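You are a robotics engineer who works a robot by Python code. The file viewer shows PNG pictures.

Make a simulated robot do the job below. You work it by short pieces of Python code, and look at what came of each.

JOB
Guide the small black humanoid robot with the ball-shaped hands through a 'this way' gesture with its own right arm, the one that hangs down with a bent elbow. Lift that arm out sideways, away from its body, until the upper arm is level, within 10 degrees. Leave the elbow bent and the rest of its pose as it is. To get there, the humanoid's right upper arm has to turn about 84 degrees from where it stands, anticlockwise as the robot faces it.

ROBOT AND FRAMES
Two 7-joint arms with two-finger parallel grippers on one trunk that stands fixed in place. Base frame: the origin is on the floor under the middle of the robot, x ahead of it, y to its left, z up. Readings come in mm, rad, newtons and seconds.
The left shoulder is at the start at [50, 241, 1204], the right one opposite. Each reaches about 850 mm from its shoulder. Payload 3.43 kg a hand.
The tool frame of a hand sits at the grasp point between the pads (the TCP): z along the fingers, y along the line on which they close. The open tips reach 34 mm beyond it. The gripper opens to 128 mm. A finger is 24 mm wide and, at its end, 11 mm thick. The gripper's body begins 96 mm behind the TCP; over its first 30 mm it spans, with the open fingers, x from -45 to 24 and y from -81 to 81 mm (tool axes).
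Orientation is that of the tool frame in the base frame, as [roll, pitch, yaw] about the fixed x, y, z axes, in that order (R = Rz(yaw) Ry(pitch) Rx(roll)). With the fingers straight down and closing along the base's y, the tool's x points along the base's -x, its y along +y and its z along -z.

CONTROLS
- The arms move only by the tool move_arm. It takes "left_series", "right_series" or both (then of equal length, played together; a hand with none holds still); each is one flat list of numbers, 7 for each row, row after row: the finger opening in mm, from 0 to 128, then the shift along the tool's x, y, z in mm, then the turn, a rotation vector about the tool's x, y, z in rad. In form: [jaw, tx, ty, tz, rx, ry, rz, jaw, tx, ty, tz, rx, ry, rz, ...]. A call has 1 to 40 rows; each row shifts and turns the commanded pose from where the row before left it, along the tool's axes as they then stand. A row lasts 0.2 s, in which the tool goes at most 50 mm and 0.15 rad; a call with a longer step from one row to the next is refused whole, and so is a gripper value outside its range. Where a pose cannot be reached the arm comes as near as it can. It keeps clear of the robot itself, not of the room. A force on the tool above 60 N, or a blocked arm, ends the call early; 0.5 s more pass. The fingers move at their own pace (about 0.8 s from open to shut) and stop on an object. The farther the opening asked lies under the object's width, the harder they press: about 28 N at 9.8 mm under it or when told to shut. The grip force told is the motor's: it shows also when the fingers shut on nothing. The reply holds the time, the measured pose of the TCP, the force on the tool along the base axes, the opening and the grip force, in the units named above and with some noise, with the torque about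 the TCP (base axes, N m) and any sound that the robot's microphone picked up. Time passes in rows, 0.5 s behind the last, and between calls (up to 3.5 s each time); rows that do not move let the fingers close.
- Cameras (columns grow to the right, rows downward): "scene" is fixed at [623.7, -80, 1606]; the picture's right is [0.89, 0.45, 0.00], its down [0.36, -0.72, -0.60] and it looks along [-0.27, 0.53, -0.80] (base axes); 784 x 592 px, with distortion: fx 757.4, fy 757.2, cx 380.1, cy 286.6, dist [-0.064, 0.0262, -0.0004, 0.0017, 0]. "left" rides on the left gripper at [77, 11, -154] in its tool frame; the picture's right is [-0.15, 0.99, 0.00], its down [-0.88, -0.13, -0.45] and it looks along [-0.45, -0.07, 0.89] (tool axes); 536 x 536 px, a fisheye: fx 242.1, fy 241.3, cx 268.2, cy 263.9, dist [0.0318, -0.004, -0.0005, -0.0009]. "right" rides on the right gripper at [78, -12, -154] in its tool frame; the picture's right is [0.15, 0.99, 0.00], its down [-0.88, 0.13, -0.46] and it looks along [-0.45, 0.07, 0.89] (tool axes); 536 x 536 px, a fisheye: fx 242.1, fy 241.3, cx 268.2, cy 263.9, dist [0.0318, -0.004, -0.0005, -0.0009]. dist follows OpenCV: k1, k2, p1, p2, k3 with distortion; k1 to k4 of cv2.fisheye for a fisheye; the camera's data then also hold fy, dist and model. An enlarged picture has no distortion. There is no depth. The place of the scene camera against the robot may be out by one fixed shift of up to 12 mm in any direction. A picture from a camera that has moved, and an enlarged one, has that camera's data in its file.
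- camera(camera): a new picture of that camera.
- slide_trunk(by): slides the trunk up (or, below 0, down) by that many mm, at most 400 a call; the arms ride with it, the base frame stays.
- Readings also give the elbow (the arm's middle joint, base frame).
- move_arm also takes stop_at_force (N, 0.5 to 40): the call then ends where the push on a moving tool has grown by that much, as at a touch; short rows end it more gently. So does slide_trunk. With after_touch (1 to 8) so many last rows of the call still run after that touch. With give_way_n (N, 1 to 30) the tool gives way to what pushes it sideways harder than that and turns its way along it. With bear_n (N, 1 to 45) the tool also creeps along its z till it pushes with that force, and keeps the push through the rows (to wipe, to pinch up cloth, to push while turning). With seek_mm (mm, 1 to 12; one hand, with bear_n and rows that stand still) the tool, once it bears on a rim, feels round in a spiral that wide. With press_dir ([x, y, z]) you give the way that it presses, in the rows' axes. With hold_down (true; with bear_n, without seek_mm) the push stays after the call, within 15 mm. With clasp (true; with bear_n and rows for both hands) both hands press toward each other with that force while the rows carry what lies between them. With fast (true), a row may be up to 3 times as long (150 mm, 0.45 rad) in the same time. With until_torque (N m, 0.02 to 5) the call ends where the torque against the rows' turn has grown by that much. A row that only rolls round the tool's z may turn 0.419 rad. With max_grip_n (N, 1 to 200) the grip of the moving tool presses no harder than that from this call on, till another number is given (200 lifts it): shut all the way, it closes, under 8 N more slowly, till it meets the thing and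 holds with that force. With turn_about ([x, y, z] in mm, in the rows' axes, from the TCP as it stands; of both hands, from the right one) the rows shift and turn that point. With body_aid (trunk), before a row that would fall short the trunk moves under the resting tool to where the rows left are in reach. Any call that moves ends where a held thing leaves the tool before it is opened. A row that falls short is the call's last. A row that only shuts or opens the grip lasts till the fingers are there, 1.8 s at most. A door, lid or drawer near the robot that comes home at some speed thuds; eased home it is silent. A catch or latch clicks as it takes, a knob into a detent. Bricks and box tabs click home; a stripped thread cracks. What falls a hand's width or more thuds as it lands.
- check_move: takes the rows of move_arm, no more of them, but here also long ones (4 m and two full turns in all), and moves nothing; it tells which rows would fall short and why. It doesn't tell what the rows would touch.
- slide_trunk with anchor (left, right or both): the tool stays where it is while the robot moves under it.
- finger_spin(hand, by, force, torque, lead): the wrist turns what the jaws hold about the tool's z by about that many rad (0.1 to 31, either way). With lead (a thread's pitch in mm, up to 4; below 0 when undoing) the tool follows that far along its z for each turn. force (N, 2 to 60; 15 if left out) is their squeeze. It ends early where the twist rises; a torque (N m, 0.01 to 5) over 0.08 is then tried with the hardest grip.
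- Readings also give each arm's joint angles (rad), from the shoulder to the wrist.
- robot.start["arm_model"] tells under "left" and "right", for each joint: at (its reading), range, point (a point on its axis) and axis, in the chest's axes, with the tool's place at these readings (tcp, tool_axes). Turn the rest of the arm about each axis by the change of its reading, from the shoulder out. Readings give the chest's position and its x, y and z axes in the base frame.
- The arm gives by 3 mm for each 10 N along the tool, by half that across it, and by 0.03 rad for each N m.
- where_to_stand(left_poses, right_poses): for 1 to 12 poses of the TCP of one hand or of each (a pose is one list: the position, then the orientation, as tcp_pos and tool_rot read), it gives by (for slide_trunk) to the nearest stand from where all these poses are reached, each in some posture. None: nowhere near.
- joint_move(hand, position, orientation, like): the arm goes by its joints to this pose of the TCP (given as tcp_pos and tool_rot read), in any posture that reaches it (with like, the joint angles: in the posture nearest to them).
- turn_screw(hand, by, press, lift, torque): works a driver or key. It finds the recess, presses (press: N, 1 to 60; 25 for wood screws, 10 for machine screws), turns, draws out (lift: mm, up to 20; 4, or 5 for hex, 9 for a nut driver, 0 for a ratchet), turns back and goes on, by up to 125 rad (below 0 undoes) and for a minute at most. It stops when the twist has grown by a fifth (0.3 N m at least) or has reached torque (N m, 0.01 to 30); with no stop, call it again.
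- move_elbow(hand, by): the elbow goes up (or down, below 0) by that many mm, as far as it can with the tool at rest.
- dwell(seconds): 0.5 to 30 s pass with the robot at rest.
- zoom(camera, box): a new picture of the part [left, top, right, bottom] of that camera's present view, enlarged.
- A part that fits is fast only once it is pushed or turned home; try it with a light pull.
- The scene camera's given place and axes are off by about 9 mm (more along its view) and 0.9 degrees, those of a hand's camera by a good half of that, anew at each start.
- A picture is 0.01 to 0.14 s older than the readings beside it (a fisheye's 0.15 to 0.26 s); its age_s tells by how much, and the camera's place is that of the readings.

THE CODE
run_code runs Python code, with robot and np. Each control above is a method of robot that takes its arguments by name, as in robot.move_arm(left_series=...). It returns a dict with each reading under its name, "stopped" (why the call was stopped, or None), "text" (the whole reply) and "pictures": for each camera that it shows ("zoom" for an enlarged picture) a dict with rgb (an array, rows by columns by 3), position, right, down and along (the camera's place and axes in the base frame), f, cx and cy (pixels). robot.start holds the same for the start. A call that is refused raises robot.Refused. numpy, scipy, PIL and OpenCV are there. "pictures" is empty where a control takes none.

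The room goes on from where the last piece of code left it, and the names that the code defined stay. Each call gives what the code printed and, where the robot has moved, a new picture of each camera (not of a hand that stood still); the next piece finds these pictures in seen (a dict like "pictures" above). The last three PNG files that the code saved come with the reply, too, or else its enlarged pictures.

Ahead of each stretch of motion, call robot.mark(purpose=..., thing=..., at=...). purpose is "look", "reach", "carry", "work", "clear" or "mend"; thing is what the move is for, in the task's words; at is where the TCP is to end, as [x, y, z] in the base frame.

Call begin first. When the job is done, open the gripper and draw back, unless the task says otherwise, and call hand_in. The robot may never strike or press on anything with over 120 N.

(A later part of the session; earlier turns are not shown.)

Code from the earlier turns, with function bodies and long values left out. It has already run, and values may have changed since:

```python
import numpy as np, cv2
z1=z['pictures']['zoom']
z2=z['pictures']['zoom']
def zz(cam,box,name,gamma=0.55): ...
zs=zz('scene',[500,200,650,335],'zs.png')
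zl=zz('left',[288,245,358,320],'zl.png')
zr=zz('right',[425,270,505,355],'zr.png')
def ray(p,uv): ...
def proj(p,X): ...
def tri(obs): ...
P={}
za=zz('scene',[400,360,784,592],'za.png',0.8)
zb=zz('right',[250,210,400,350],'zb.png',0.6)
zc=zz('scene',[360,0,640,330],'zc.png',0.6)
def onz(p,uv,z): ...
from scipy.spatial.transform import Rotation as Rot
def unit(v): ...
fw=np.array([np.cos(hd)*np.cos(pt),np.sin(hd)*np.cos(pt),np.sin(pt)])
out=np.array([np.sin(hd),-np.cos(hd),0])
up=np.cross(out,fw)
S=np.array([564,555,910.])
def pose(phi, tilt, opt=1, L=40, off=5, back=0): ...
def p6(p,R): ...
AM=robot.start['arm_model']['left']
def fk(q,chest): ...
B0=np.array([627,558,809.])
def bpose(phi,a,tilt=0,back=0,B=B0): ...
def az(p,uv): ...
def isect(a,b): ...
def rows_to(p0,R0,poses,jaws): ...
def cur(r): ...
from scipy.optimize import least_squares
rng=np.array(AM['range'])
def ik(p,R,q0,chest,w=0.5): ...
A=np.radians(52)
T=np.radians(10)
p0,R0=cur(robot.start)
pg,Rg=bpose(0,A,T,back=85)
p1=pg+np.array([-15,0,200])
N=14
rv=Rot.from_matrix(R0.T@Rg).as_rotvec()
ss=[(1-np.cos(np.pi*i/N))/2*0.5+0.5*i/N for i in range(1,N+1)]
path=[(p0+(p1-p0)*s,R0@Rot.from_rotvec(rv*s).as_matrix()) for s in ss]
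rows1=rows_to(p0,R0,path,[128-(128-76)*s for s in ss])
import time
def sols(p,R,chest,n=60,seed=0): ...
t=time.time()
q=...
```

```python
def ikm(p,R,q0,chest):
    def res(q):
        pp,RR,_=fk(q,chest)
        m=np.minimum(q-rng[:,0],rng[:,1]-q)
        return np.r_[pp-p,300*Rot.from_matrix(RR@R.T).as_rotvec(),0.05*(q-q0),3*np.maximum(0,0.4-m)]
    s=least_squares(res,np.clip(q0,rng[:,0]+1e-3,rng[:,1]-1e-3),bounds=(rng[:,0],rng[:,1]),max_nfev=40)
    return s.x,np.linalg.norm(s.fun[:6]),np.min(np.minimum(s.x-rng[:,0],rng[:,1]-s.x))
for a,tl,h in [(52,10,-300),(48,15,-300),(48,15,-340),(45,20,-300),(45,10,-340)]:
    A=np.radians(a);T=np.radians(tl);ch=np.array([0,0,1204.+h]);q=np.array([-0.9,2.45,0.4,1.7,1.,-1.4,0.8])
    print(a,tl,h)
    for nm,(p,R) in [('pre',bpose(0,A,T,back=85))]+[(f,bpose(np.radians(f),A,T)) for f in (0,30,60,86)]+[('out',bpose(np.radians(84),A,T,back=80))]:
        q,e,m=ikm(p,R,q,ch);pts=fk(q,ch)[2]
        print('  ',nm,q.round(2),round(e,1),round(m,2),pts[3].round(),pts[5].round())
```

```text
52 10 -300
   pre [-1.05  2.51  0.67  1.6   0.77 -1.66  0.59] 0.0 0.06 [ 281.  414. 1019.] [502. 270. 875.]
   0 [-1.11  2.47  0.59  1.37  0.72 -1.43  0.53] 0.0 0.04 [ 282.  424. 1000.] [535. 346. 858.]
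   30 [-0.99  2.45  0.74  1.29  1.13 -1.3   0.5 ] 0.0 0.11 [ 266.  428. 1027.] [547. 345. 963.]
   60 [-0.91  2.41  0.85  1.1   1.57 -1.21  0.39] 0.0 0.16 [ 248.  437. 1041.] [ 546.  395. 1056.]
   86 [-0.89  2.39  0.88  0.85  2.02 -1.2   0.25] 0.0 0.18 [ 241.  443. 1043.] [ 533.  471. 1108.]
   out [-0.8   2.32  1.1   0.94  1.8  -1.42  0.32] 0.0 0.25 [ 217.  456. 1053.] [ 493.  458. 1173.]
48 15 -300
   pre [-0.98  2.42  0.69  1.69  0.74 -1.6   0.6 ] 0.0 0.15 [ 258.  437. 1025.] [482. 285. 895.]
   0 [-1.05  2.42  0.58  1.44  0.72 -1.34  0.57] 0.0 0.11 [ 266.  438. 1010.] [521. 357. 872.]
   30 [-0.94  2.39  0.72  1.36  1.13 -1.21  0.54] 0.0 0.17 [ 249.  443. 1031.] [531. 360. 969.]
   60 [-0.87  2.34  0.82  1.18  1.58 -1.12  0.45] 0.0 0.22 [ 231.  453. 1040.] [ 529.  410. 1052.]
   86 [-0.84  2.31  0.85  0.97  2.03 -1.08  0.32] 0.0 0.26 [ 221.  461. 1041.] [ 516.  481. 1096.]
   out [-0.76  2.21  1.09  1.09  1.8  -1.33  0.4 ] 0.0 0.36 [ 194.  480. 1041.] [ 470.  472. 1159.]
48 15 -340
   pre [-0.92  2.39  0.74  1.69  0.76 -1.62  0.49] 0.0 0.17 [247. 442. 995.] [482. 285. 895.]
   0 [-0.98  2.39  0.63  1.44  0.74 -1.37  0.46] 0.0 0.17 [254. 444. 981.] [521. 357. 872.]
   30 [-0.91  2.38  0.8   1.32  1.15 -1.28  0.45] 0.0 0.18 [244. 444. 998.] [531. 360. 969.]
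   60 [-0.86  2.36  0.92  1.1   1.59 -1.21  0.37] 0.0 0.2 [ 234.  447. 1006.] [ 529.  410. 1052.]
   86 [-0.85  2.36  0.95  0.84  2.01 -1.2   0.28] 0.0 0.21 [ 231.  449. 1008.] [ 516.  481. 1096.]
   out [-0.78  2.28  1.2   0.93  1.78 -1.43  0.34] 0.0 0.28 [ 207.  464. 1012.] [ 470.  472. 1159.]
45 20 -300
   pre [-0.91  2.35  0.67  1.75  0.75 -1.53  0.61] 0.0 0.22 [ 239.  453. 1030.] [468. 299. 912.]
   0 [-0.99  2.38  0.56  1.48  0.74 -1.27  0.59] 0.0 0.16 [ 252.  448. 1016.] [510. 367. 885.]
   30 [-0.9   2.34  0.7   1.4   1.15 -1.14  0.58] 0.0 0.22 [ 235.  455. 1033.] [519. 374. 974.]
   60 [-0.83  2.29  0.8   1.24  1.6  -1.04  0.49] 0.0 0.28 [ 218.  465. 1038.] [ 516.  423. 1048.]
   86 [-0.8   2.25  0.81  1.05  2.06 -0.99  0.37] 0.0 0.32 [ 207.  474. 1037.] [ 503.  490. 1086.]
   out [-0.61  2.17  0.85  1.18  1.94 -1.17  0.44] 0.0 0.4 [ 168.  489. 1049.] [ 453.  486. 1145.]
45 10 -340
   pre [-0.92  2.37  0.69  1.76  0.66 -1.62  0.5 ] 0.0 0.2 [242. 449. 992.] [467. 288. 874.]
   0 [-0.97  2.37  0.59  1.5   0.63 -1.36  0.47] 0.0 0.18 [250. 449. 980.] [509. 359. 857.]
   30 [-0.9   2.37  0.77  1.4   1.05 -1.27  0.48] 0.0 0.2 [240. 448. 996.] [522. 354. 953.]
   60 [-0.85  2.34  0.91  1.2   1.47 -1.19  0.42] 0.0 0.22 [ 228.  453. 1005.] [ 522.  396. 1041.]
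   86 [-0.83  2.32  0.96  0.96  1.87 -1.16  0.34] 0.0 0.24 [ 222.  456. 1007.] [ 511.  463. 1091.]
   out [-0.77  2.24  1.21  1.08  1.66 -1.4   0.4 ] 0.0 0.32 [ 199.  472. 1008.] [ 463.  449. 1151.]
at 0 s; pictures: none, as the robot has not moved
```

```python
print('cable end',tri([(zc,(256,520)),(z2,(106,60))]))
def ease(N,k=0.6): return [(1-np.cos(np.pi*i/N))/2*k+(1-k)*i/N for i in range(1,N+1)]
def interp(p0,R0,p1,R1,ss):
    rv=Rot.from_matrix(R0.T@R1).as_rotvec()
    return [(p0+(p1-p0)*s,R0@Rot.from_rotvec(rv*s).as_matrix()) for s in ss]
A=np.radians(53);T=np.radians(8);H=330
dz=np.array([0,0,H])
pg,Rg=bpose(0,A,T,back=85)
ss=ease(15)
path=interp(p0,R0,pg+dz,Rg,ss)
more=[(p+dz,R) for p,R in [bpose(0,A,T,back=40)]+[bpose(np.radians(f),A,T) for f in np.arange(0,91,7.5)]+[bpose(np.radians(84),A,T,back=80)]]
rows=rows_to(p0,R0,path+more,[76]*(len(path)+len(more)))
print(robot.check_move(left_series=rows)['text'])
rows1=rows_to(p0,R0,path,[128-(128-72)*min(1,1.5*s) for s in ss])
r_=np.array(rows1).reshape(-1,7);print(np.linalg.norm(r_[:,1:4],axis=1).max(),np.linalg.norm(r_[:,4:],axis=1).max())
for (p,R),j in zip(path,r_[:,0]):
    print(p.round(),(p+R@[0,j/2+11,34]).round(),(p+R@[0,81,-96]).round(),(p+R@[0,0,-236]).round())
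```

```text
cable end (array([385.639, 542.337, 710.491]), [1.3, 1.3])
every row is in reach
18.62881499553851 0.12860368703982203
[ 397.  481. 1114.] [ 399.  556. 1084.] [ 397.  558. 1214.] [ 395.  471. 1350.]
[ 407.  481. 1116.] [ 409.  556. 1090.] [ 406.  551. 1220.] [ 401.  456. 1351.]
[ 419.  481. 1119.] [ 423.  555. 1098.] [ 418.  543. 1228.] [ 409.  437. 1350.]
[ 433.  481. 1121.] [ 439.  554. 1107.] [ 431.  532. 1236.] [ 417.  416. 1348.]
[ 449.  481. 1125.] [ 457.  552. 1117.] [ 446.  520. 1244.] [ 427.  393. 1342.]
[ 466.  481. 1128.] [ 475.  549. 1127.] [ 461.  506. 1251.] [ 436.  369. 1334.]
[ 484.  481. 1132.] [ 495.  545. 1137.] [ 477.  491. 1257.] [ 446.  346. 1321.]
[ 502.  481. 1135.] [ 514.  541. 1147.] [ 492.  476. 1260.] [ 456.  325. 1306.]
[ 520.  481. 1139.] [ 533.  536. 1155.] [ 507.  461. 1262.] [ 465.  307. 1289.]
[ 537.  481. 1142.] [ 551.  533. 1164.] [ 520.  447. 1262.] [ 474.  293. 1270.]
[ 553.  481. 1146.] [ 568.  530. 1172.] [ 533.  435. 1261.] [ 482.  282. 1251.]
[ 567.  481. 1149.] [ 583.  527. 1180.] [ 544.  425. 1259.] [ 490.  275. 1234.]
[ 579.  481. 1151.] [ 595.  524. 1186.] [ 553.  417. 1256.] [ 497.  270. 1218.]
[ 588.  481. 1153.] [ 604.  521. 1191.] [ 560.  411. 1253.] [ 502.  267. 1205.]
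[ 595.  481. 1154.] [ 611.  519. 1194.] [ 565.  407. 1251.] [ 506.  266. 1196.]
at 0 s; pictures: scene
```

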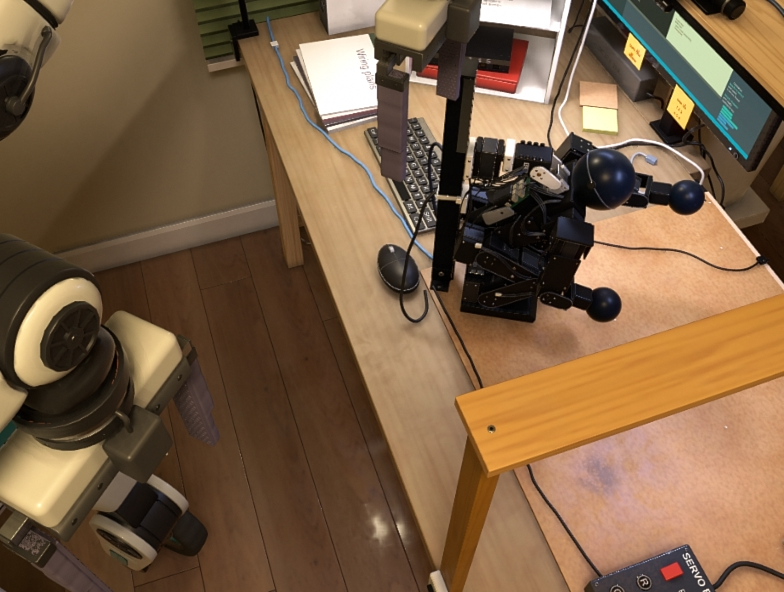

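```python
pg,Rg=bpose(0,A,T,back=110);pg=pg+np.array([-15,0,5])
ss=ease(14)
path=interp(p0,R0,pg+dz,Rg,ss)
more=[(p+dz,R) for p,R in [bpose(0,A,T,back=60),bpose(0,A,T,back=30)]+[bpose(np.radians(f),A,T) for f in np.arange(0,91,7.5)]+[bpose(np.radians(84),A,T,back=80)]]
c=robot.check_move(left_series=rows_to(p0,R0,path+more,[72]*(len(path)+len(more))))['text'];print(c)
rows1=rows_to(p0,R0,path,[128-(128-72)*min(1,1.5*s) for s in ss])
if c.startswith('every row'):
    robot.mark(purpose='reach',thing="humanoid's right ball hand",at=[float(v) for v in pg+dz])
    r1=robot.move_arm(left_series=rows1);print(r1['text'])
```

```text
every row is in reach
t: 3.2
left_tcp_pos: [570.0, 459.7, 1163.7]
left_tool_rot: [1.75, -0.009, 2.751]
left_ft_force: [-0.5, -0.7, -0.3]
left_torque: [-0.03, 0.01, -0.01]
left_grip_width: 72.2
left_grasp_force: 0.1
left_joint angles: [-0.913, 2.571, 0.607, 1.705, 0.876, -1.731, 0.599]
left_elbow: [273.7, 397.8, 1355.7]
right_tcp_pos: [372.5, 26.6, 1092.1]
right_tool_rot: [-3.141, 0.001, -3.14]
right_ft_force: [-0.6, 0.3, -0.2]
right_torque: [0.01, 0.01, 0.0]
right_grip_width: 128.2
right_grasp_force: 0.1
right_joint angles: [1.855, 0.159, -1.484, 1.682, -1.276, 1.669, -1.592]
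right_elbow: [346.2, -271.8, 1291.4]
left joints allow a turn about the tool's z of: [3.491, -2.618]
trunk travel left (down, up): [-375.0, 26.0]
chest position: [-0.4, -1.0, 1204.2]
chest axes: [[1.0, 0.0, -0.0002], [0.0, 1.0, 0.0001], [0.0002, -0.0001, 1.0]]
at 3 s; pictures: scene, left
```

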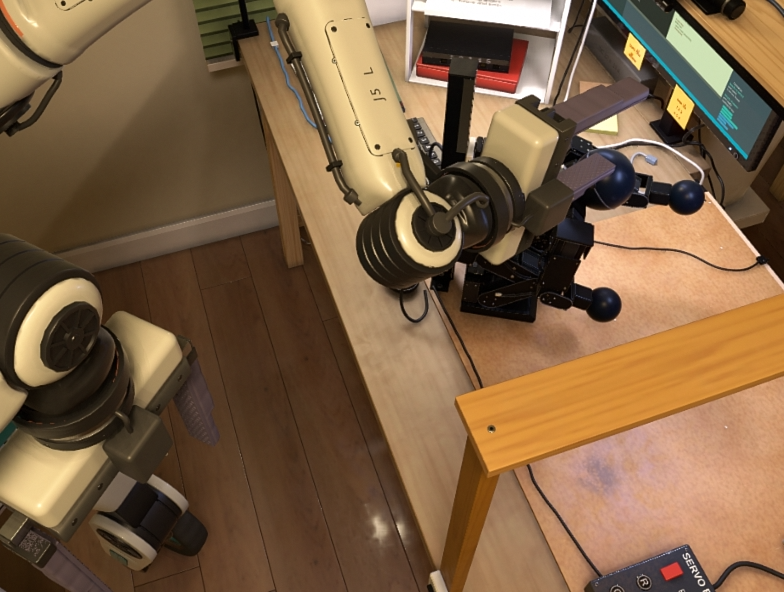

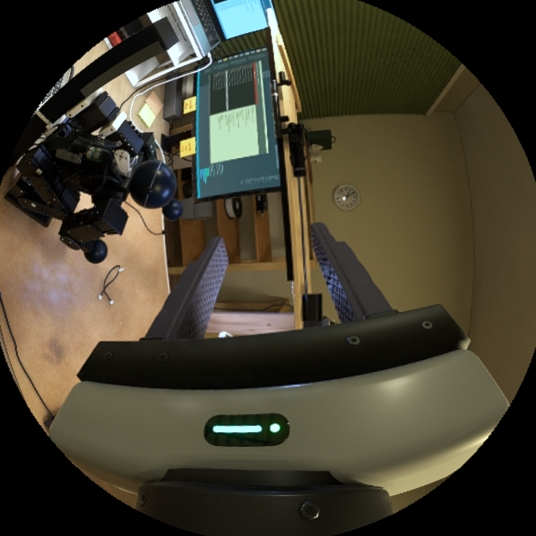

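```python
zl2=zz('left',[40,170,160,280],'zl2.png',0.55)
print({a:b for a,b in zl2.items() if a!='rgb'})
for k in ['top_bo','top_fo','ball','elbow']: print(k,proj(zl2,P[k]))
```

```text
{'position': array([ 441.7,  351.8, 1202.3]), 'right': array([0.211, 0.105, 0.972]), 'down': array([ 0.634, -0.771, -0.054]), 'along': array([ 0.744,  0.628, -0.23 ]), 'f': 568.3, 'cx': 806.8, 'cy': 407.9, 'age_s': 0.194}
top_bo [316.99  282.082]
top_fo [393.391 334.877]
ball [296.426 376.161]
elbow [160.325 350.624]
at 3 s; pictures: zl2.png
```

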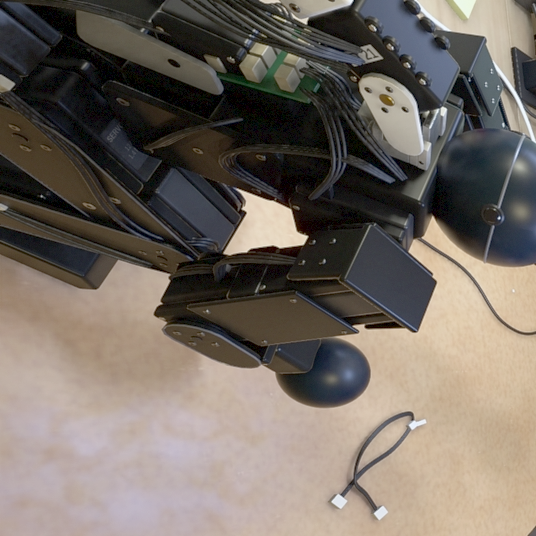

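```python
V={'s':(zs,'scene'),'s1':(z1,'scene'),'l':(zl,'left'),'r':(zr,'right'),'l2':(zl2,'left'),'zc':(zc,'scene'),'z2':(z2,'left'),'za':(za,'scene'),'zb':(zb,'right')}
OB={
'top_bo':{'s':(308,167),'l':(196,350),'r':(258,295),'l2':(341,283)},
'top_bi':{'s':(318,75),'l':(326,307),'r':(311,294),'l2':(372,223)},
'top_fo':{'s':(471,202),'l':(246,468),'r':(221,338),'l2':(417,332)},
'top_fi':{'s':(473,110),'l':(369,428),'l2':(437,281)},
'horn_lo':{'l':(209,265),'r':(237,260),'l2':(302,262)},
'horn_li':{'l':(254,248),'r':(257,259),'l2':(312,242)},
'horn_uo':{'l':(219,292),'r':(253,275),'l2':(321,261)},
'horn_ui':{'l':(265,275),'r':(273,274),'l2':(332,241)},
'ball':{'s':(516,457),'r':(76,253),'l2':(324,373)},
'elbow':{'s':(276,433),'r':(92,207),'l2':(198,340)},
'pl_ub':{'s':(301,257),'r':(197,265),'l2':(293,299)},
'pl_uf':{'s':(399,279),'r':(179,286),'l2':(347,331)},
'pl_lb':{'s':(252,366),'r':(133,209),'l2':(203,309)},
'pl_lf':{'s':(346,387),'r':(116,231),'l2':(265,342)},
'headdot':{'s1':(443,194),'l':(524,447),'r':(400,369),'l2':(492,214)},
'postscrew':{'zc':(284,513),'z2':(132,73)},
'switch':{'za':(62,577),'zb':(174,241)},
'neck':{'s1':(310,168),'l':(497,199),'r':(465,284),'l2':(386,100)},
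}
CI={'scene':0,'left':1,'right':2}
def corr(p,e):
    Rc=np.c_[p['right'],p['down'],p['along']]
    U,_,Vt=np.linalg.svd(Rc);Rc=U@Vt
    R2=Rc@Rot.from_rotvec(e[3:]).as_matrix()
    q=dict(p);q['position']=p['position']+Rc@e[:3];q['right'],q['down'],q['along']=R2.T
    return q
SG={'scene':np.r_[6,6,8,[np.radians(.55)]*3],'left':np.r_[3,3,4,[np.radians(.35)]*3],'right':np.r_[3,3,4,[np.radians(.35)]*3]}
def bundle(OB,V,verbose=True):
    names=list(OB);X0=np.array([tri([(V[v][0],uv) for v,uv in OB[n].items()])[0] for n in names])
    sg=np.r_[SG['scene'],SG['left'],SG['right']]
    def res(x):
        E=(x[:18]*sg).reshape(3,6);X=x[18:].reshape(-1,3)
        C={v:corr(p,E[CI[c]]) for v,(p,c) in V.items()}
        r=[x[:18]]
        for n,Xi in zip(names,X):
            for v,uv in OB[n].items(): r.append((proj(C[v],Xi)-uv)/2.0)
        return np.concatenate(r)
    s=least_squares(res,np.r_[np.zeros(18),X0.ravel()],loss='soft_l1')
    E=(s.x[:18]*sg).reshape(3,6);X=dict(zip(names,s.x[18:].reshape(-1,3)))
    C={v:corr(p,E[CI[c]]) for v,(p,c) in V.items()}
    if verbose:
        print(np.c_[E[:,:3],np.degrees(E[:,3:])])
        for n in names: print(n,X[n].round(1),{v:round(float(np.linalg.norm(proj(C[v],X[n])-uv)),1) for v,uv in OB[n].items()})
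    return X,E,C
X,E,C=bundle(OB,V)
```

```text
[[  1.643  -7.427 -14.359   0.1    -0.097  -0.056]
 [ -0.055   0.957  -3.591  -0.246  -0.371   0.263]
 [  0.957   1.112   0.203  -0.419   0.343   0.095]]
top_bo [549.6 532.3 941.2] {'s': 1.5, 'l': 3.1, 'r': 3.6, 'l2': 3.2}
top_bi [541.3 563.9 942.5] {'s': 0.6, 'l': 0.7, 'r': 2.0, 'l2': 1.8}
top_fo [592.3 543.8 936.6] {'s': 0.8, 'l': 0.6, 'r': 2.0, 'l2': 0.7}
top_fi [583.  574.8 938. ] {'s': 0.6, 'l': 0.4, 'l2': 0.3}
horn_lo [542.1 540.6 917.4] {'l': 0.4, 'r': 0.5, 'l2': 0.9}
horn_li [538.9 552.1 917.5] {'l': 0.8, 'r': 0.4, 'l2': 0.9}
horn_uo [543.3 541.1 928.1] {'l': 0.2, 'r': 0.7, 'l2': 0.6}
horn_ui [540.3 552.6 928.1] {'l': 0.8, 'r': 1.4, 'l2': 0.4}
ball [628.4 560.7 819.1] {'s': 0.6, 'r': 1.0, 'l2': 1.0}
elbow [563.5 519.2 842.5] {'s': 1.1, 'r': 3.5, 'l2': 2.1}
pl_ub [554.5 529.7 908.1] {'s': 1.1, 'r': 2.8, 'l2': 1.7}
pl_uf [581.3 538.1 903.8] {'s': 1.0, 'r': 2.6, 'l2': 2.4}
pl_lb [550.2 525.7 859.5] {'s': 0.7, 'r': 1.2, 'l2': 1.3}
pl_lf [577.3 532.1 857.5] {'s': 0.9, 'r': 4.8, 'l2': 2.4}
headdot [563.7 600.2 974.4] {'s1': 1.2, 'l': 0.3, 'r': 0.5, 'l2': 0.3}
postscrew [400.1 558.5 724.5] {'zc': 2.7, 'z2': 1.7}
switch [571.7 150.8 742. ] {'za': 0.5, 'zb': 0.8}
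neck [501.1 594.7 968.7] {'s1': 0.7, 'l': 0.2, 'r': 0.8, 'l2': 1.4}
at 3 s; pictures: none, as the robot has not moved
```

```python
robot.mark(purpose='reach',thing="humanoid's right ball hand",at=[570,460,839])
r2=robot.slide_trunk(by=-325);print(r2['text'])
```

```text
t: 7.8
left_tcp_pos: [570.2, 458.4, 838.5]
left_tool_rot: [1.752, -0.009, 2.748]
left_ft_force: [0.9, -0.3, -0.7]
left_torque: [0.02, 0.03, -0.02]
left_grip_width: 72.2
left_grasp_force: 0.0
left_joint angles: [-0.918, 2.56, 0.623, 1.705, 0.864, -1.74, 0.588]
left_elbow: [271.4, 404.3, 1028.3]
right_tcp_pos: [372.3, 26.5, 767.7]
right_tool_rot: [-3.141, 0.001, -3.14]
right_ft_force: [0.7, -0.6, 0.3]
right_torque: [-0.03, -0.02, 0.0]
right_grip_width: 128.2
right_grasp_force: 0.0
right_joint angles: [1.855, 0.159, -1.482, 1.681, -1.276, 1.67, -1.592]
right_elbow: [346.1, -272.3, 968.1]
trunk travel left (down, up): [-50.0, 351.0]
chest position: [0.5, -0.5, 879.0]
chest axes: [[1.0, 0.0, 0.0001], [0.0, 1.0, 0.0], [-0.0001, 0.0, 1.0]]
at 8 s; pictures: scene, right, left
```

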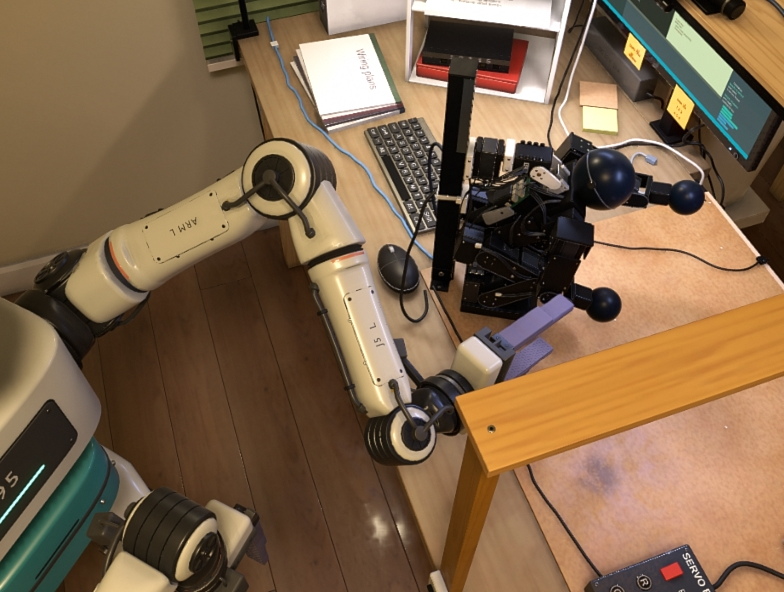

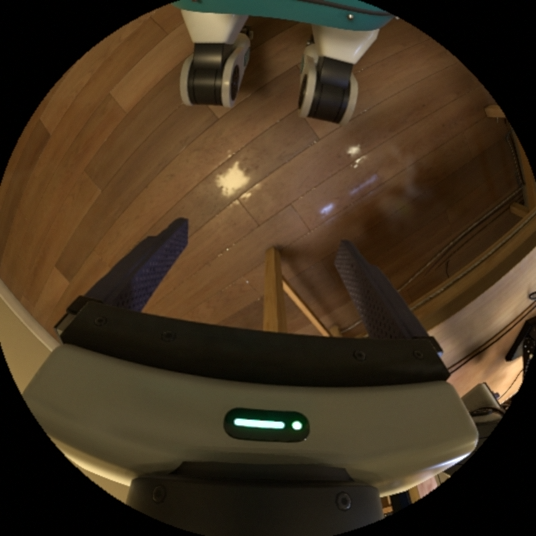

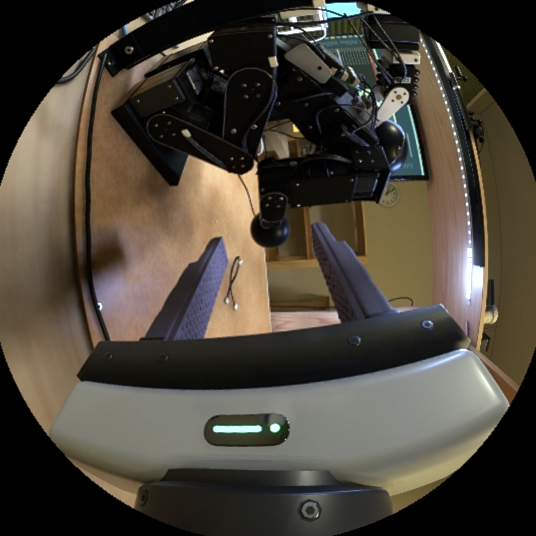

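```python
zl3=zz('left',[240,105,400,265],'zl3.png',0.5)
zl4=zz('left',[315,125,400,210],'zl4.png',0.45)
zl5=zz('left',[240,160,335,255],'zl5.png',0.45)
for nm,p in (('3',zl3),('4',zl4),('5',zl5)):
    q=corr(p,E[1]);print(nm,{k:tuple(proj(q,X[k]).round()) for k in X if k not in('switch','postscrew')})
```

```text
3 {'top_bo': (np.float64(450.0), np.float64(267.0)), 'top_bi': (np.float64(435.0), np.float64(190.0)), 'top_fo': (np.float64(402.0), np.float64(366.0)), 'top_fi': (np.float64(393.0), np.float64(295.0)), 'horn_lo': (np.float64(360.0), np.float64(242.0)), 'horn_li': (np.float64(356.0), np.float64(213.0)), 'horn_uo': (np.float64(398.0), np.float64(239.0)), 'horn_ui': (np.float64(392.0), np.float64(211.0)), 'ball': (np.float64(105.0), np.float64(439.0)), 'elbow': (np.float64(123.0), np.float64(373.0)), 'pl_ub': (np.float64(329.0), np.float64(303.0)), 'pl_uf': (np.float64(308.0), np.float64(361.0)), 'pl_lb': (np.float64(169.0), np.float64(320.0)), 'pl_lf': (np.float64(174.0), np.float64(378.0)), 'headdot': (np.float64(496.0), np.float64(195.0)), 'neck': (np.float64(538.0), np.float64(-20.0))}
4 {'top_bo': (np.float64(422.0), np.float64(319.0)), 'top_bi': (np.float64(396.0), np.float64(183.0)), 'top_fo': (np.float64(337.0), np.float64(494.0)), 'top_fi': (np.float64(322.0), np.float64(369.0)), 'horn_lo': (np.float64(264.0), np.float64(274.0)), 'horn_li': (np.float64(256.0), np.float64(224.0)), 'horn_uo': (np.float64(331.0), np.float64(270.0)), 'horn_ui': (np.float64(320.0), np.float64(220.0)), 'ball': (np.float64(-187.0), np.float64(623.0)), 'elbow': (np.float64(-156.0), np.float64(506.0)), 'pl_ub': (np.float64(209.0), np.float64(383.0)), 'pl_uf': (np.float64(172.0), np.float64(485.0)), 'pl_lb': (np.float64(-73.0), np.float64(412.0)), 'pl_lf': (np.float64(-66.0), np.float64(515.0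)), 'headdot': (np.float64(504.0), np.float64(191.0)), 'neck': (np.float64(578.0), np.float64(-188.0))}
5 {'top_bo': (np.float64(878.0), np.float64(52.0)), 'top_bi': (np.float64(848.0), np.float64(-102.0)), 'top_fo': (np.float64(782.0), np.float64(250.0)), 'top_fi': (np.float64(765.0), np.float64(108.0)), 'horn_lo': (np.float64(699.0), np.float64(1.0)), 'horn_li': (np.float64(690.0), np.float64(-56.0)), 'horn_uo': (np.float64(775.0), np.float64(-4.0)), 'horn_ui': (np.float64(763.0), np.float64(-60.0)), 'ball': (np.float64(189.0), np.float64(395.0)), 'elbow': (np.float64(224.0), np.float64(263.0)), 'pl_ub': (np.float64(637.0), np.float64(124.0)), 'pl_uf': (np.float64(595.0), np.float64(239.0)), 'pl_lb': (np.float64(317.0), np.float64(157.0)), 'pl_lf': (np.float64(326.0), np.float64(272.0)), 'headdot': (np.float64(970.0), np.float64(-93.0)), 'neck': (np.float64(1053.0), np.float64(-522.0))}
at 8 s; pictures: zl3.png, zl4.png, zl5.png
```

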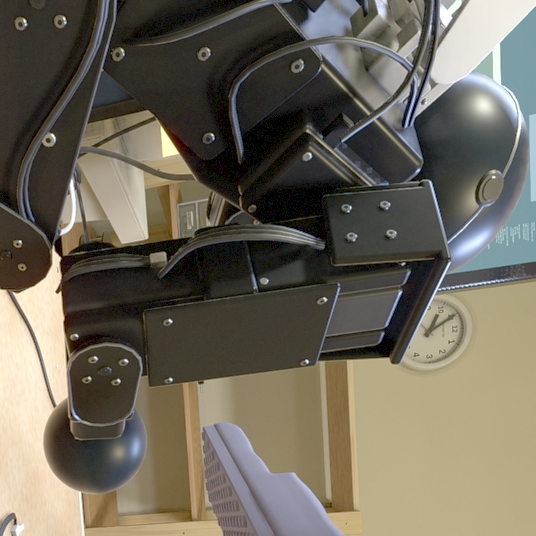

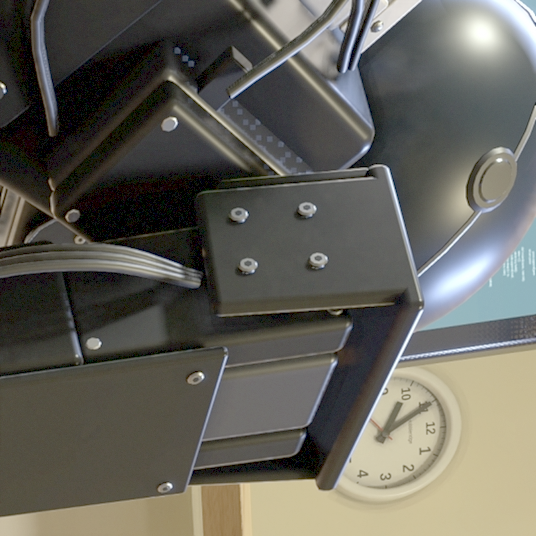

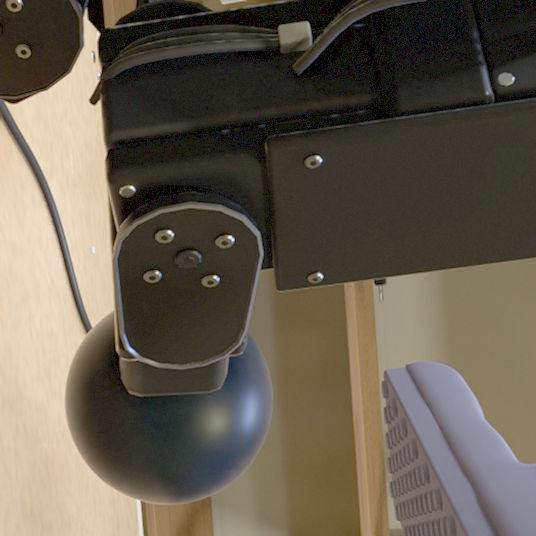

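```python
V.update({'l3':(zl3,'left'),'l4':(zl4,'left'),'l5':(zl5,'left')})
add={'top_bo':{'l4':(422,303)},'top_bi':{'l4':(386,167)},'top_fo':{'l4':(331,489)},
'horn_lo':{'l4':(248,266)},'horn_li':{'l4':(239,215)},'horn_uo':{'l4':(318,261)},'horn_ui':{'l4':(307,210)},
'ball':{'l5':(169,400)},'elbow':{'l5':(188,259)},'pl_ub':{'l4':(196,378)},'pl_uf':{'l4':(165,487)},'pl_lb':{'l5':(314,161)},'pl_lf':{'l5':(316,277)},'headdot':{'l4':(493,180)}}
for k,v in add.items(): OB[k].update(v)
OB['t1']={'s':(254,136),'l4':(170,124)}
OB['t2']={'s':(189,100),'l3':(297,66)}
OB['t3']={'s':(145,153),'l3':(204,54)}
OB['t4']={'s':(115,203),'l3':(208,138)}
OB['t5']={'s':(58,145),'l3':(118,54)}
OB['e1']={'s':(272,417),'l5':(225,241)}
OB['e2']={'s':(300,432),'l5':(211,281)}
OB['e3']={'s':(280,450),'l5':(153,276)}
OB['e4']={'s':(252,435),'l5':(164,236)}
X,E,C=bundle(OB,V)
def show(n,v): v=unit(v);print(n,v,'heading',np.degrees(np.arctan2(v[1],v[0])).round(1),'elev',np.degrees(np.arcsin(v[2])).round(1))
show('top fw o',X['top_fo']-X['top_bo']);show('top fw i',X['top_fi']-X['top_bi'])
show('pl fw u',X['pl_uf']-X['pl_ub']);show('pl fw l',X['pl_lf']-X['pl_lb'])
show('top out',X['top_bo']+X['top_fo']-X['top_bi']-X['top_fi'])
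show('horn out',X['horn_lo']+X['horn_uo']-X['horn_li']-X['horn_ui'])
show('horn up',X['horn_uo']+X['horn_ui']-X['horn_li']-X['horn_lo'])
show('arm up',X['pl_ub']+X['pl_uf']-X['pl_lb']-X['pl_lf'])
```

```text
[[ -1.014 -21.885 -19.668  -0.839   0.02    0.162]
 [  6.359   3.111  -1.822  -0.138  -1.254   0.171]
 [ -0.132   1.46   -4.015  -0.373   0.04    0.102]]
top_bo [549.9 531.5 942.5] {'s': 4.4, 'l': 4.4, 'r': 2.1, 'l2': 4.7, 'l4': 1.1}
top_bi [542.  563.6 942.5] {'s': 1.7, 'l': 2.0, 'r': 3.2, 'l2': 1.3, 'l4': 2.2}
top_fo [593.3 543.1 936.5] {'s': 0.9, 'l': 1.0, 'r': 1.7, 'l2': 0.6, 'l4': 0.6}
top_fi [584.1 574.1 937.5] {'s': 0.8, 'l': 1.1, 'l2': 0.8}
horn_lo [543.4 540.2 917. ] {'l': 0.3, 'r': 0.6, 'l2': 0.7, 'l4': 0.2}
horn_li [540.1 551.7 916.9] {'l': 0.7, 'r': 0.6, 'l2': 0.9, 'l4': 0.7}
horn_uo [544.6 540.5 927.9] {'l': 0.8, 'r': 0.6, 'l2': 0.7, 'l4': 0.4}
horn_ui [541.4 552.1 927.8] {'l': 0.5, 'r': 1.3, 'l2': 0.8, 'l4': 0.3}
ball [630.6 559.6 816.2] {'s': 1.6, 'r': 1.8, 'l2': 1.4, 'l5': 1.6}
elbow [564.8 519.1 839.3] {'s': 1.1, 'r': 3.7, 'l2': 1.1, 'l5': 0.2}
pl_ub [555.6 528.4 908. ] {'s': 1.0, 'r': 2.7, 'l2': 1.7, 'l4': 0.1}
pl_uf [582.7 536.  904.4] {'s': 0.9, 'r': 3.7, 'l2': 2.1, 'l4': 1.3}
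pl_lb [551.3 521.6 861.9] {'s': 2.2, 'r': 1.5, 'l2': 4.7, 'l5': 0.5}
pl_lf [578.8 529.3 858.3] {'s': 0.7, 'r': 5.8, 'l2': 1.3, 'l5': 0.8}
headdot [565.  600.3 973.4] {'s1': 1.7, 'l': 2.2, 'r': 1.1, 'l2': 2.1, 'l4': 1.7}
postscrew [402.  556.3 721. ] {'zc': 2.0, 'z2': 1.4}
switch [572.1 146.6 742.3] {'za': 0.0, 'zb': 0.1}
neck [502.3 594.5 968.7] {'s1': 0.7, 'l': 0.4, 'r': 0.2, 'l2': 0.4}
t1 [528.8 565.8 906.5] {'s': 1.1, 'l4': 0.5}
t2 [506.6 573.  903.7] {'s': 1.8, 'l3': 1.4}
t3 [497.9 570.5 877.7] {'s': 2.3, 'l3': 1.8}
t4 [504.7 531.  878.5] {'s': 48.0, 'l3': 5.6}
t5 [485.  587.7 853.4] {'s': 54.3, 'l3': 46.4}
e1 [562.  518.9 846.1] {'s': 0.1, 'l5': 0.0}
e2 [570.8 520.6 841.8] {'s': 0.1, 'l5': 0.0}
e3 [567.  518.7 832.7] {'s': 0.2, 'l5': 0.1}
e4 [558.2 516.9 836.9] {'s': 0.3, 'l5': 0.2}
top fw o [ 0.958  0.256 -0.132] heading 14.9 elev -7.6
top fw i [ 0.964  0.241 -0.113] heading 14.0 elev -6.5
pl fw u [ 0.955  0.268 -0.129] heading 15.7 elev -7.4
pl fw l [ 0.955  0.268 -0.128] heading 15.7 elev -7.3
top out [ 0.26  -0.965 -0.015] heading -74.9 elev -0.9
horn out [ 0.269 -0.963  0.01 ] heading -74.4 elev 0.6
horn up [0.114 0.038 0.993] heading 18.6 elev 83.1
arm up [0.088 0.145 0.986] heading 58.9 elev 80.2
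at 8 s; pictures: none, as the robot has not moved
```

```python
OB['t4']={'s':(115,203),'l3':(118,54)}
OB['t5']={'s':(228,167),'l3':(208,138)}
X,E,C=bundle(OB,V)
def shows():
    show('top fw o',X['top_fo']-X['top_bo']);show('top fw i',X['top_fi']-X['top_bi'])
    show('pl fw u',X['pl_uf']-X['pl_ub']);show('pl fw l',X['pl_lf']-X['pl_lb'])
    show('top out',X['top_bo']+X['top_fo']-X['top_bi']-X['top_fi'])
    show('horn out',X['horn_lo']+X['horn_uo']-X['horn_li']-X['horn_ui'])
    show('horn up',X['horn_uo']+X['horn_ui']-X['horn_li']-X['horn_lo'])
    show('arm up',X['pl_ub']+X['pl_uf']-X['pl_lb']-X['pl_lf'])
shows()
zt=zz('left',[185,205,355,300],'zt.png',0.7)
zu=zz('scene',[480,270,630,385],'zu.png',0.7)
pc,Rc_=cur(r2)
for nm,p,e in (('zt',zt,E[1]),('zu',zu,E[0])):
  for ee in (np.zeros(6),e):
    print(nm,[proj(corr(p,ee),pc+Rc_@np.array([x,y,34])).round() for y in (-36,36) for x in (12,-12)])
```

```text
[[  0.26  -14.945 -23.068  -0.38   -0.185   0.332]
 [  7.399   2.682  -2.047  -0.122  -1.482   0.079]
 [ -0.69    1.209  -5.307  -0.276   0.008   0.098]]
top_bo [549.  531.  942.4] {'s': 4.8, 'l': 4.8, 'r': 2.0, 'l2': 4.6, 'l4': 1.0}
top_bi [541.2 563.2 942.3] {'s': 1.3, 'l': 2.0, 'r': 3.1, 'l2': 1.3, 'l4': 1.7}
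top_fo [592.4 542.7 936.3] {'s': 1.3, 'l': 0.7, 'r': 1.6, 'l2': 0.8, 'l4': 0.8}
top_fi [583.3 573.7 937.3] {'s': 1.0, 'l': 1.2, 'l2': 0.7}
horn_lo [542.5 539.6 917. ] {'l': 0.2, 'r': 0.7, 'l2': 0.5, 'l4': 0.1}
horn_li [539.2 551.1 916.8] {'l': 0.5, 'r': 0.5, 'l2': 0.7, 'l4': 0.5}
horn_uo [543.7 540.1 927.9] {'l': 0.8, 'r': 0.5, 'l2': 0.8, 'l4': 0.5}
horn_ui [540.6 551.7 927.7] {'l': 0.6, 'r': 1.2, 'l2': 0.6, 'l4': 0.2}
ball [629.1 558.5 816.5] {'s': 1.8, 'r': 1.4, 'l2': 1.3, 'l5': 1.4}
elbow [563.4 518.  839.8] {'s': 1.6, 'r': 3.8, 'l2': 1.3, 'l5': 0.3}
pl_ub [554.5 527.7 908.1] {'s': 1.0, 'r': 2.7, 'l2': 1.6, 'l4': 0.2}
pl_uf [581.6 535.3 904.4] {'s': 0.9, 'r': 3.6, 'l2': 2.4, 'l4': 0.9}
pl_lb [550.1 520.6 862.3] {'s': 1.7, 'r': 1.5, 'l2': 4.5, 'l5': 0.6}
pl_lf [577.4 528.3 858.6] {'s': 0.8, 'r': 5.9, 'l2': 1.3, 'l5': 0.7}
headdot [564.3 600.2 973. ] {'s1': 2.0, 'l': 3.0, 'r': 1.5, 'l2': 2.0, 'l4': 1.7}
postscrew [400.3 554.5 725.4] {'zc': 1.4, 'z2': 1.1}
switch [569.9 144.8 744. ] {'za': 0.3, 'zb': 0.5}
neck [501.4 594.1 968.8] {'s1': 0.6, 'l': 0.2, 'r': 0.3, 'l2': 0.6}
t1 [527.9 565.3 906.5] {'s': 0.4, 'l4': 0.2}
t2 [505.7 572.6 903.8] {'s': 0.1, 'l3': 0.1}
t3 [496.9 570.  878. ] {'s': 0.3, 'l3': 0.2}
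t4 [491.5 568.  853.9] {'s': 0.7, 'l3': 0.5}
t5 [520.9 576.7 877. ] {'s': 0.1, 'l3': 0.1}
e1 [560.6 517.7 846.6] {'s': 0.4, 'l5': 0.2}
e2 [569.4 519.5 842.3] {'s': 0.2, 'l5': 0.1}
e3 [565.5 517.5 833.3] {'s': 0.1, 'l5': 0.1}
e4 [556.8 515.7 837.5] {'s': 0.8, 'l5': 0.4}
top fw o [ 0.957  0.256 -0.134] heading 15.0 elev -7.7
top fw i [ 0.964  0.24  -0.115] heading 14.0 elev -6.6
pl fw u [ 0.954  0.269 -0.132] heading 15.7 elev -7.6
pl fw l [ 0.954  0.27  -0.131] heading 15.8 elev -7.5
top out [ 0.258 -0.966 -0.014] heading -75.0 elev -0.8
horn out [ 0.268 -0.963  0.013] heading -74.4 elev 0.7
horn up [0.117 0.044 0.992] heading 20.6 elev 82.8
arm up [0.093 0.152 0.984] heading 58.6 elev 79.7
zt [array([130., 227.]), array([148., 304.]), array([390., 192.]), array([396., 272.])]
zt [array([124., 218.]), array([143., 294.]), array([381., 181.]), array([388., 261.])]
zu [array([320., 317.]), array([393., 379.]), array([411., 124.]), array([489., 187.])]
zu [array([314., 340.]), array([385., 400.]), array([401., 154.]), array([477., 216.])]
at 8 s; pictures: zt.png, zu.png
```

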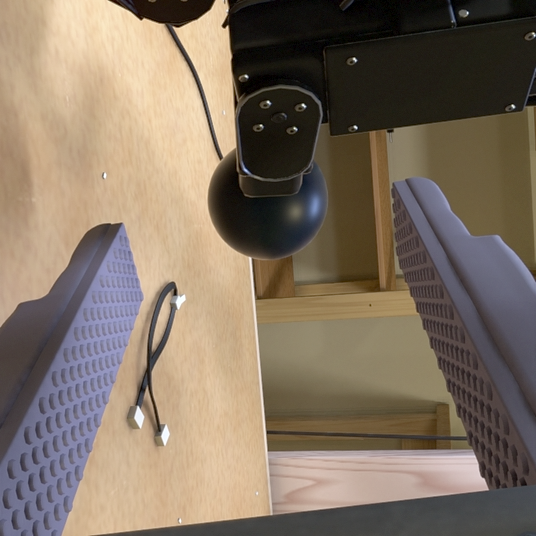

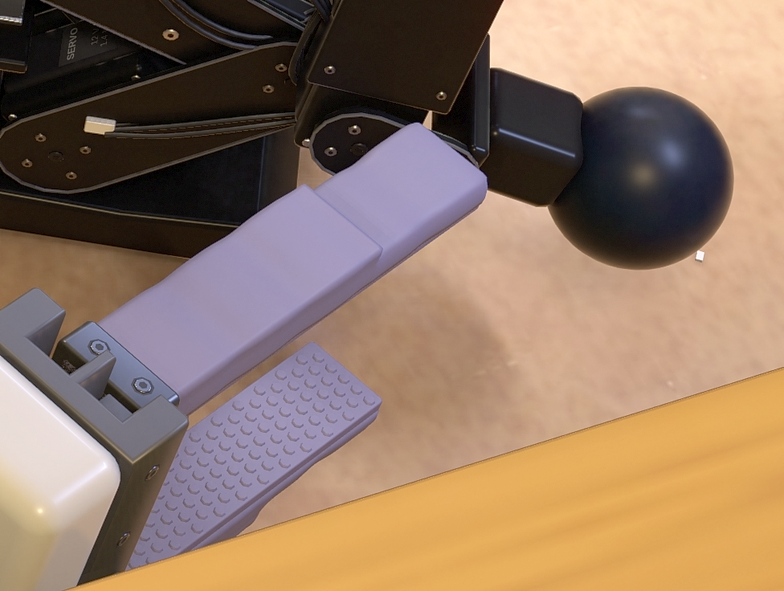

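```python
V.update({'zt':(zt,'left'),'zu':(zu,'scene')})
def bundle2(OB,V,known):
    names=list(OB);X0=np.array([tri([(V[v][0],uv) for v,uv in OB[n].items()])[0] for n in names])
    sg=np.r_[SG['scene'],SG['left'],SG['right']]
    def res(x):
        E=(x[:18]*sg).reshape(3,6);g=x[18:21];X=x[21:].reshape(-1,3)
        C={v:corr(p,E[CI[c]]) for v,(p,c) in V.items()}
        r=[x[:18],g/1.0]
        for v,uv,sx,sy in known:
            r.append((proj(C[v],pc+Rc_@np.array([sx*(11.5+g[0]),sy*(36.5+g[1]),34+g[2]]))-uv)/2.0)
        for n,Xi in zip(names,X):
            for v,uv in OB[n].items(): r.append((proj(C[v],Xi)-uv)/2.0)
        return np.concatenate(r)
    s=least_squares(res,np.r_[np.zeros(21),X0.ravel()],loss='soft_l1')
    E=(s.x[:18]*sg).reshape(3,6);X=dict(zip(names,s.x[21:].reshape(-1,3)))
    print(np.c_[E[:,:3],np.degrees(E[:,3:])],s.x[18:21],s.fun[21:33]*2)
    return X,E,{v:corr(p,E[CI[c]]) for v,(p,c) in V.items()}
known=[('zt',(122,222),1,-1),('zt',(143,298),-1,-1),('zt',(392,183),1,1),('zt',(397,262),-1,1),('zu',(311,342),1,-1),('zu',(381,402),-1,-1)]
OB['ball']['zu']=(641,178)
X,E,C=bundle2(OB,V,known);shows()
Hn=np.mean([X[k] for k in X if k.startswith('horn')],axis=0);B=X['ball']
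fw=unit(unit(X['top_fo']-X['top_bo'])+unit(X['top_fi']-X['top_bi'])+unit(X['pl_uf']-X['pl_ub'])+unit(X['pl_lf']-X['pl_lb']))
out=unit(np.cross(fw,[0,0,1]));up=np.cross(out,fw);M=np.array([fw,out,up])
print(Hn,B,fw,out,up)
for k in ['ball','elbow','pl_ub','pl_uf','pl_lb','pl_lf','top_bo','top_bi','top_fo','top_fi']: print(k,M@(X[k]-Hn))
q=C['l5'];o,d1=ray(q,(66,400));_,d2=ray(q,(272,400));print('ball radius',np.linalg.norm(B-o)*np.sin(np.arccos(d1@d2)/2))
S=Hn+22*fw
A=np.radians(53);T=np.radians(7)
pB,RB=bpose(0,A,T,B=B);print(pB,Rc_.T@(pB-pc),Rot.from_matrix(Rc_.T@RB).as_rotvec())
ss=ease(9,0.8);ctrl=pB-60*RB[:,2]
pa=[((1-s)**2*pc+2*s*(1-s)*ctrl+s*s*pB,R) for s,(_,R) in zip(ss,interp(pc,Rc_,pB,RB,ss))]
arc=[bpose(np.radians(f),A,T,B=B) for f in np.arange(7.5,91,7.5)]+[bpose(np.radians(84),A,T,back=80,B=B)]
print(robot.check_move(left_series=rows_to(pc,Rc_,pa+arc,[60]*(len(pa)+len(arc))))['text'])
```

```text
[[ -0.348 -13.829 -26.26   -0.399  -0.225   0.04 ]
 [  5.665   3.469  -2.666   0.132  -1.302   0.083]
 [ -1.689   0.585  -6.526  -0.256  -0.024   0.045]] [ 0.352  0.889 -1.164] [ 0.603 -1.035 -1.032 -1.969 -1.704 -0.406 -0.389  0.072  0.587  0.894
  0.16   1.03 ]
top fw o [ 0.957  0.257 -0.133] heading 15.0 elev -7.6
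top fw i [ 0.964  0.241 -0.11 ] heading 14.0 elev -6.3
pl fw u [ 0.954  0.272 -0.13 ] heading 15.9 elev -7.5
pl fw l [ 0.953  0.273 -0.128] heading 16.0 elev -7.4
top out [ 0.262 -0.965 -0.019] heading -74.8 elev -1.1
horn out [ 0.272 -0.962  0.01 ] heading -74.2 elev 0.6
horn up [0.115 0.041 0.992] heading 19.4 elev 83.0
arm up [0.09  0.149 0.985] heading 59.0 elev 80.0
[540.724 545.532 921.732] [628.872 559.293 815.52 ] [ 0.957  0.261 -0.125] [ 0.263 -0.965  0.   ] [0.121 0.033 0.992]
ball [101.272   9.901 -94.269]
elbow [ 24.61   32.162 -80.526]
pl_ub [  9.802  20.636 -13.235]
pl_uf [ 38.244  20.306 -13.369]
pl_lb [  9.593  26.282 -59.624]
pl_lf [ 38.313  25.91  -59.713]
top_bo [ 0.908 16.061 20.352]
top_bi [  1.663 -16.978  20.44 ]
top_fo [46.228 16.228 20.001]
top_fi [ 45.349 -16.067  21.118]
ball radius 23.682537483563213
[628.872 559.293 815.52 ] [-15.699  -1.619 117.902] [-0.008  0.022  0.015]
every row is in reach
at 8 s; pictures: scene
```

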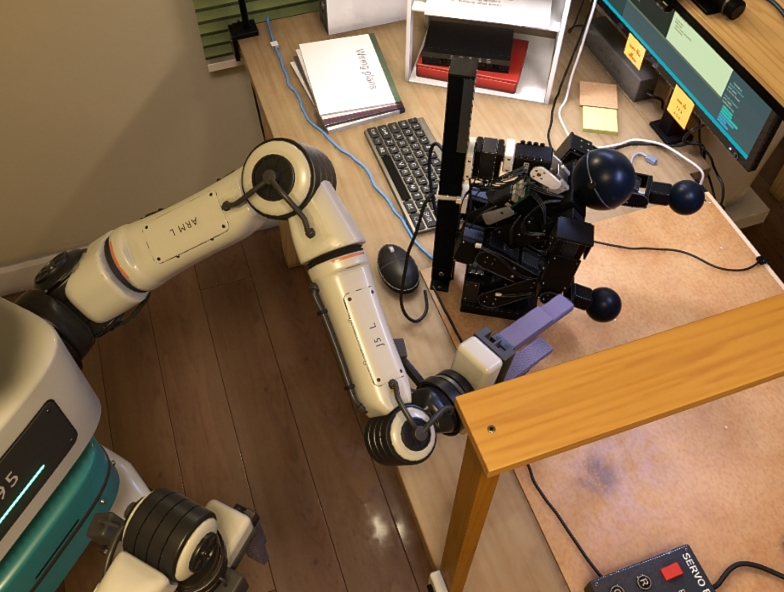

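```python
jaws=[72-8*s for s in ss]
rows=rows_to(pc,Rc_,pa,jaws)+[64,0,0,0,0,0,0]+[0,0,0,0,0,0,0]*2
robot.mark(purpose='reach',thing="humanoid's right ball hand",at=[float(v) for v in pB])
r3=robot.move_arm(left_series=rows);print(r3['text'])
zl6=zz('left',[200,60,470,330],'zl6.png',0.55)
zs6=zz('scene',[500,200,650,335],'zs6.png')
```

```text
t: 11.1
left_tcp_pos: [629.2, 559.4, 814.9]
left_tool_rot: [1.742, -0.026, 2.766]
left_ft_force: [-0.2, -0.7, 0.5]
left_mean force: [0.03, -0.13, -0.04]
left_torque: [0.0, -0.02, 0.04]
left_grip_width: 45.8
left_grasp_force: 27.9
left_joint angles: [-1.07, 2.513, 0.576, 1.326, 0.759, -1.452, 0.452]
left_elbow: [282.1, 414.9, 987.5]
right_tcp_pos: [371.5, 25.8, 766.5]
right_tool_rot: [-3.141, 0.001, -3.14]
right_ft_force: [0.0, 0.3, 0.5]
right_mean force: [-0.18, 0.06, 0.03]
right_torque: [-0.01, -0.03, 0.0]
right_grip_width: 128.2
right_grasp_force: 0.0
right_joint angles: [1.855, 0.159, -1.48, 1.681, -1.274, 1.67, -1.592]
right_elbow: [347.4, -271.4, 969.3]
left joints allow a turn about the tool's z of: [3.491, -2.618]
trunk travel left (down, up): [-50.0, 351.0]
chest position: [-1.3, -0.0, 878.4]
chest axes: [[1.0, 0.0, 0.0], [0.0, 1.0, 0.0], [0.0, 0.0, 1.0]]
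at 11 s; pictures: scene, left, zl6.png, zs6.png
```

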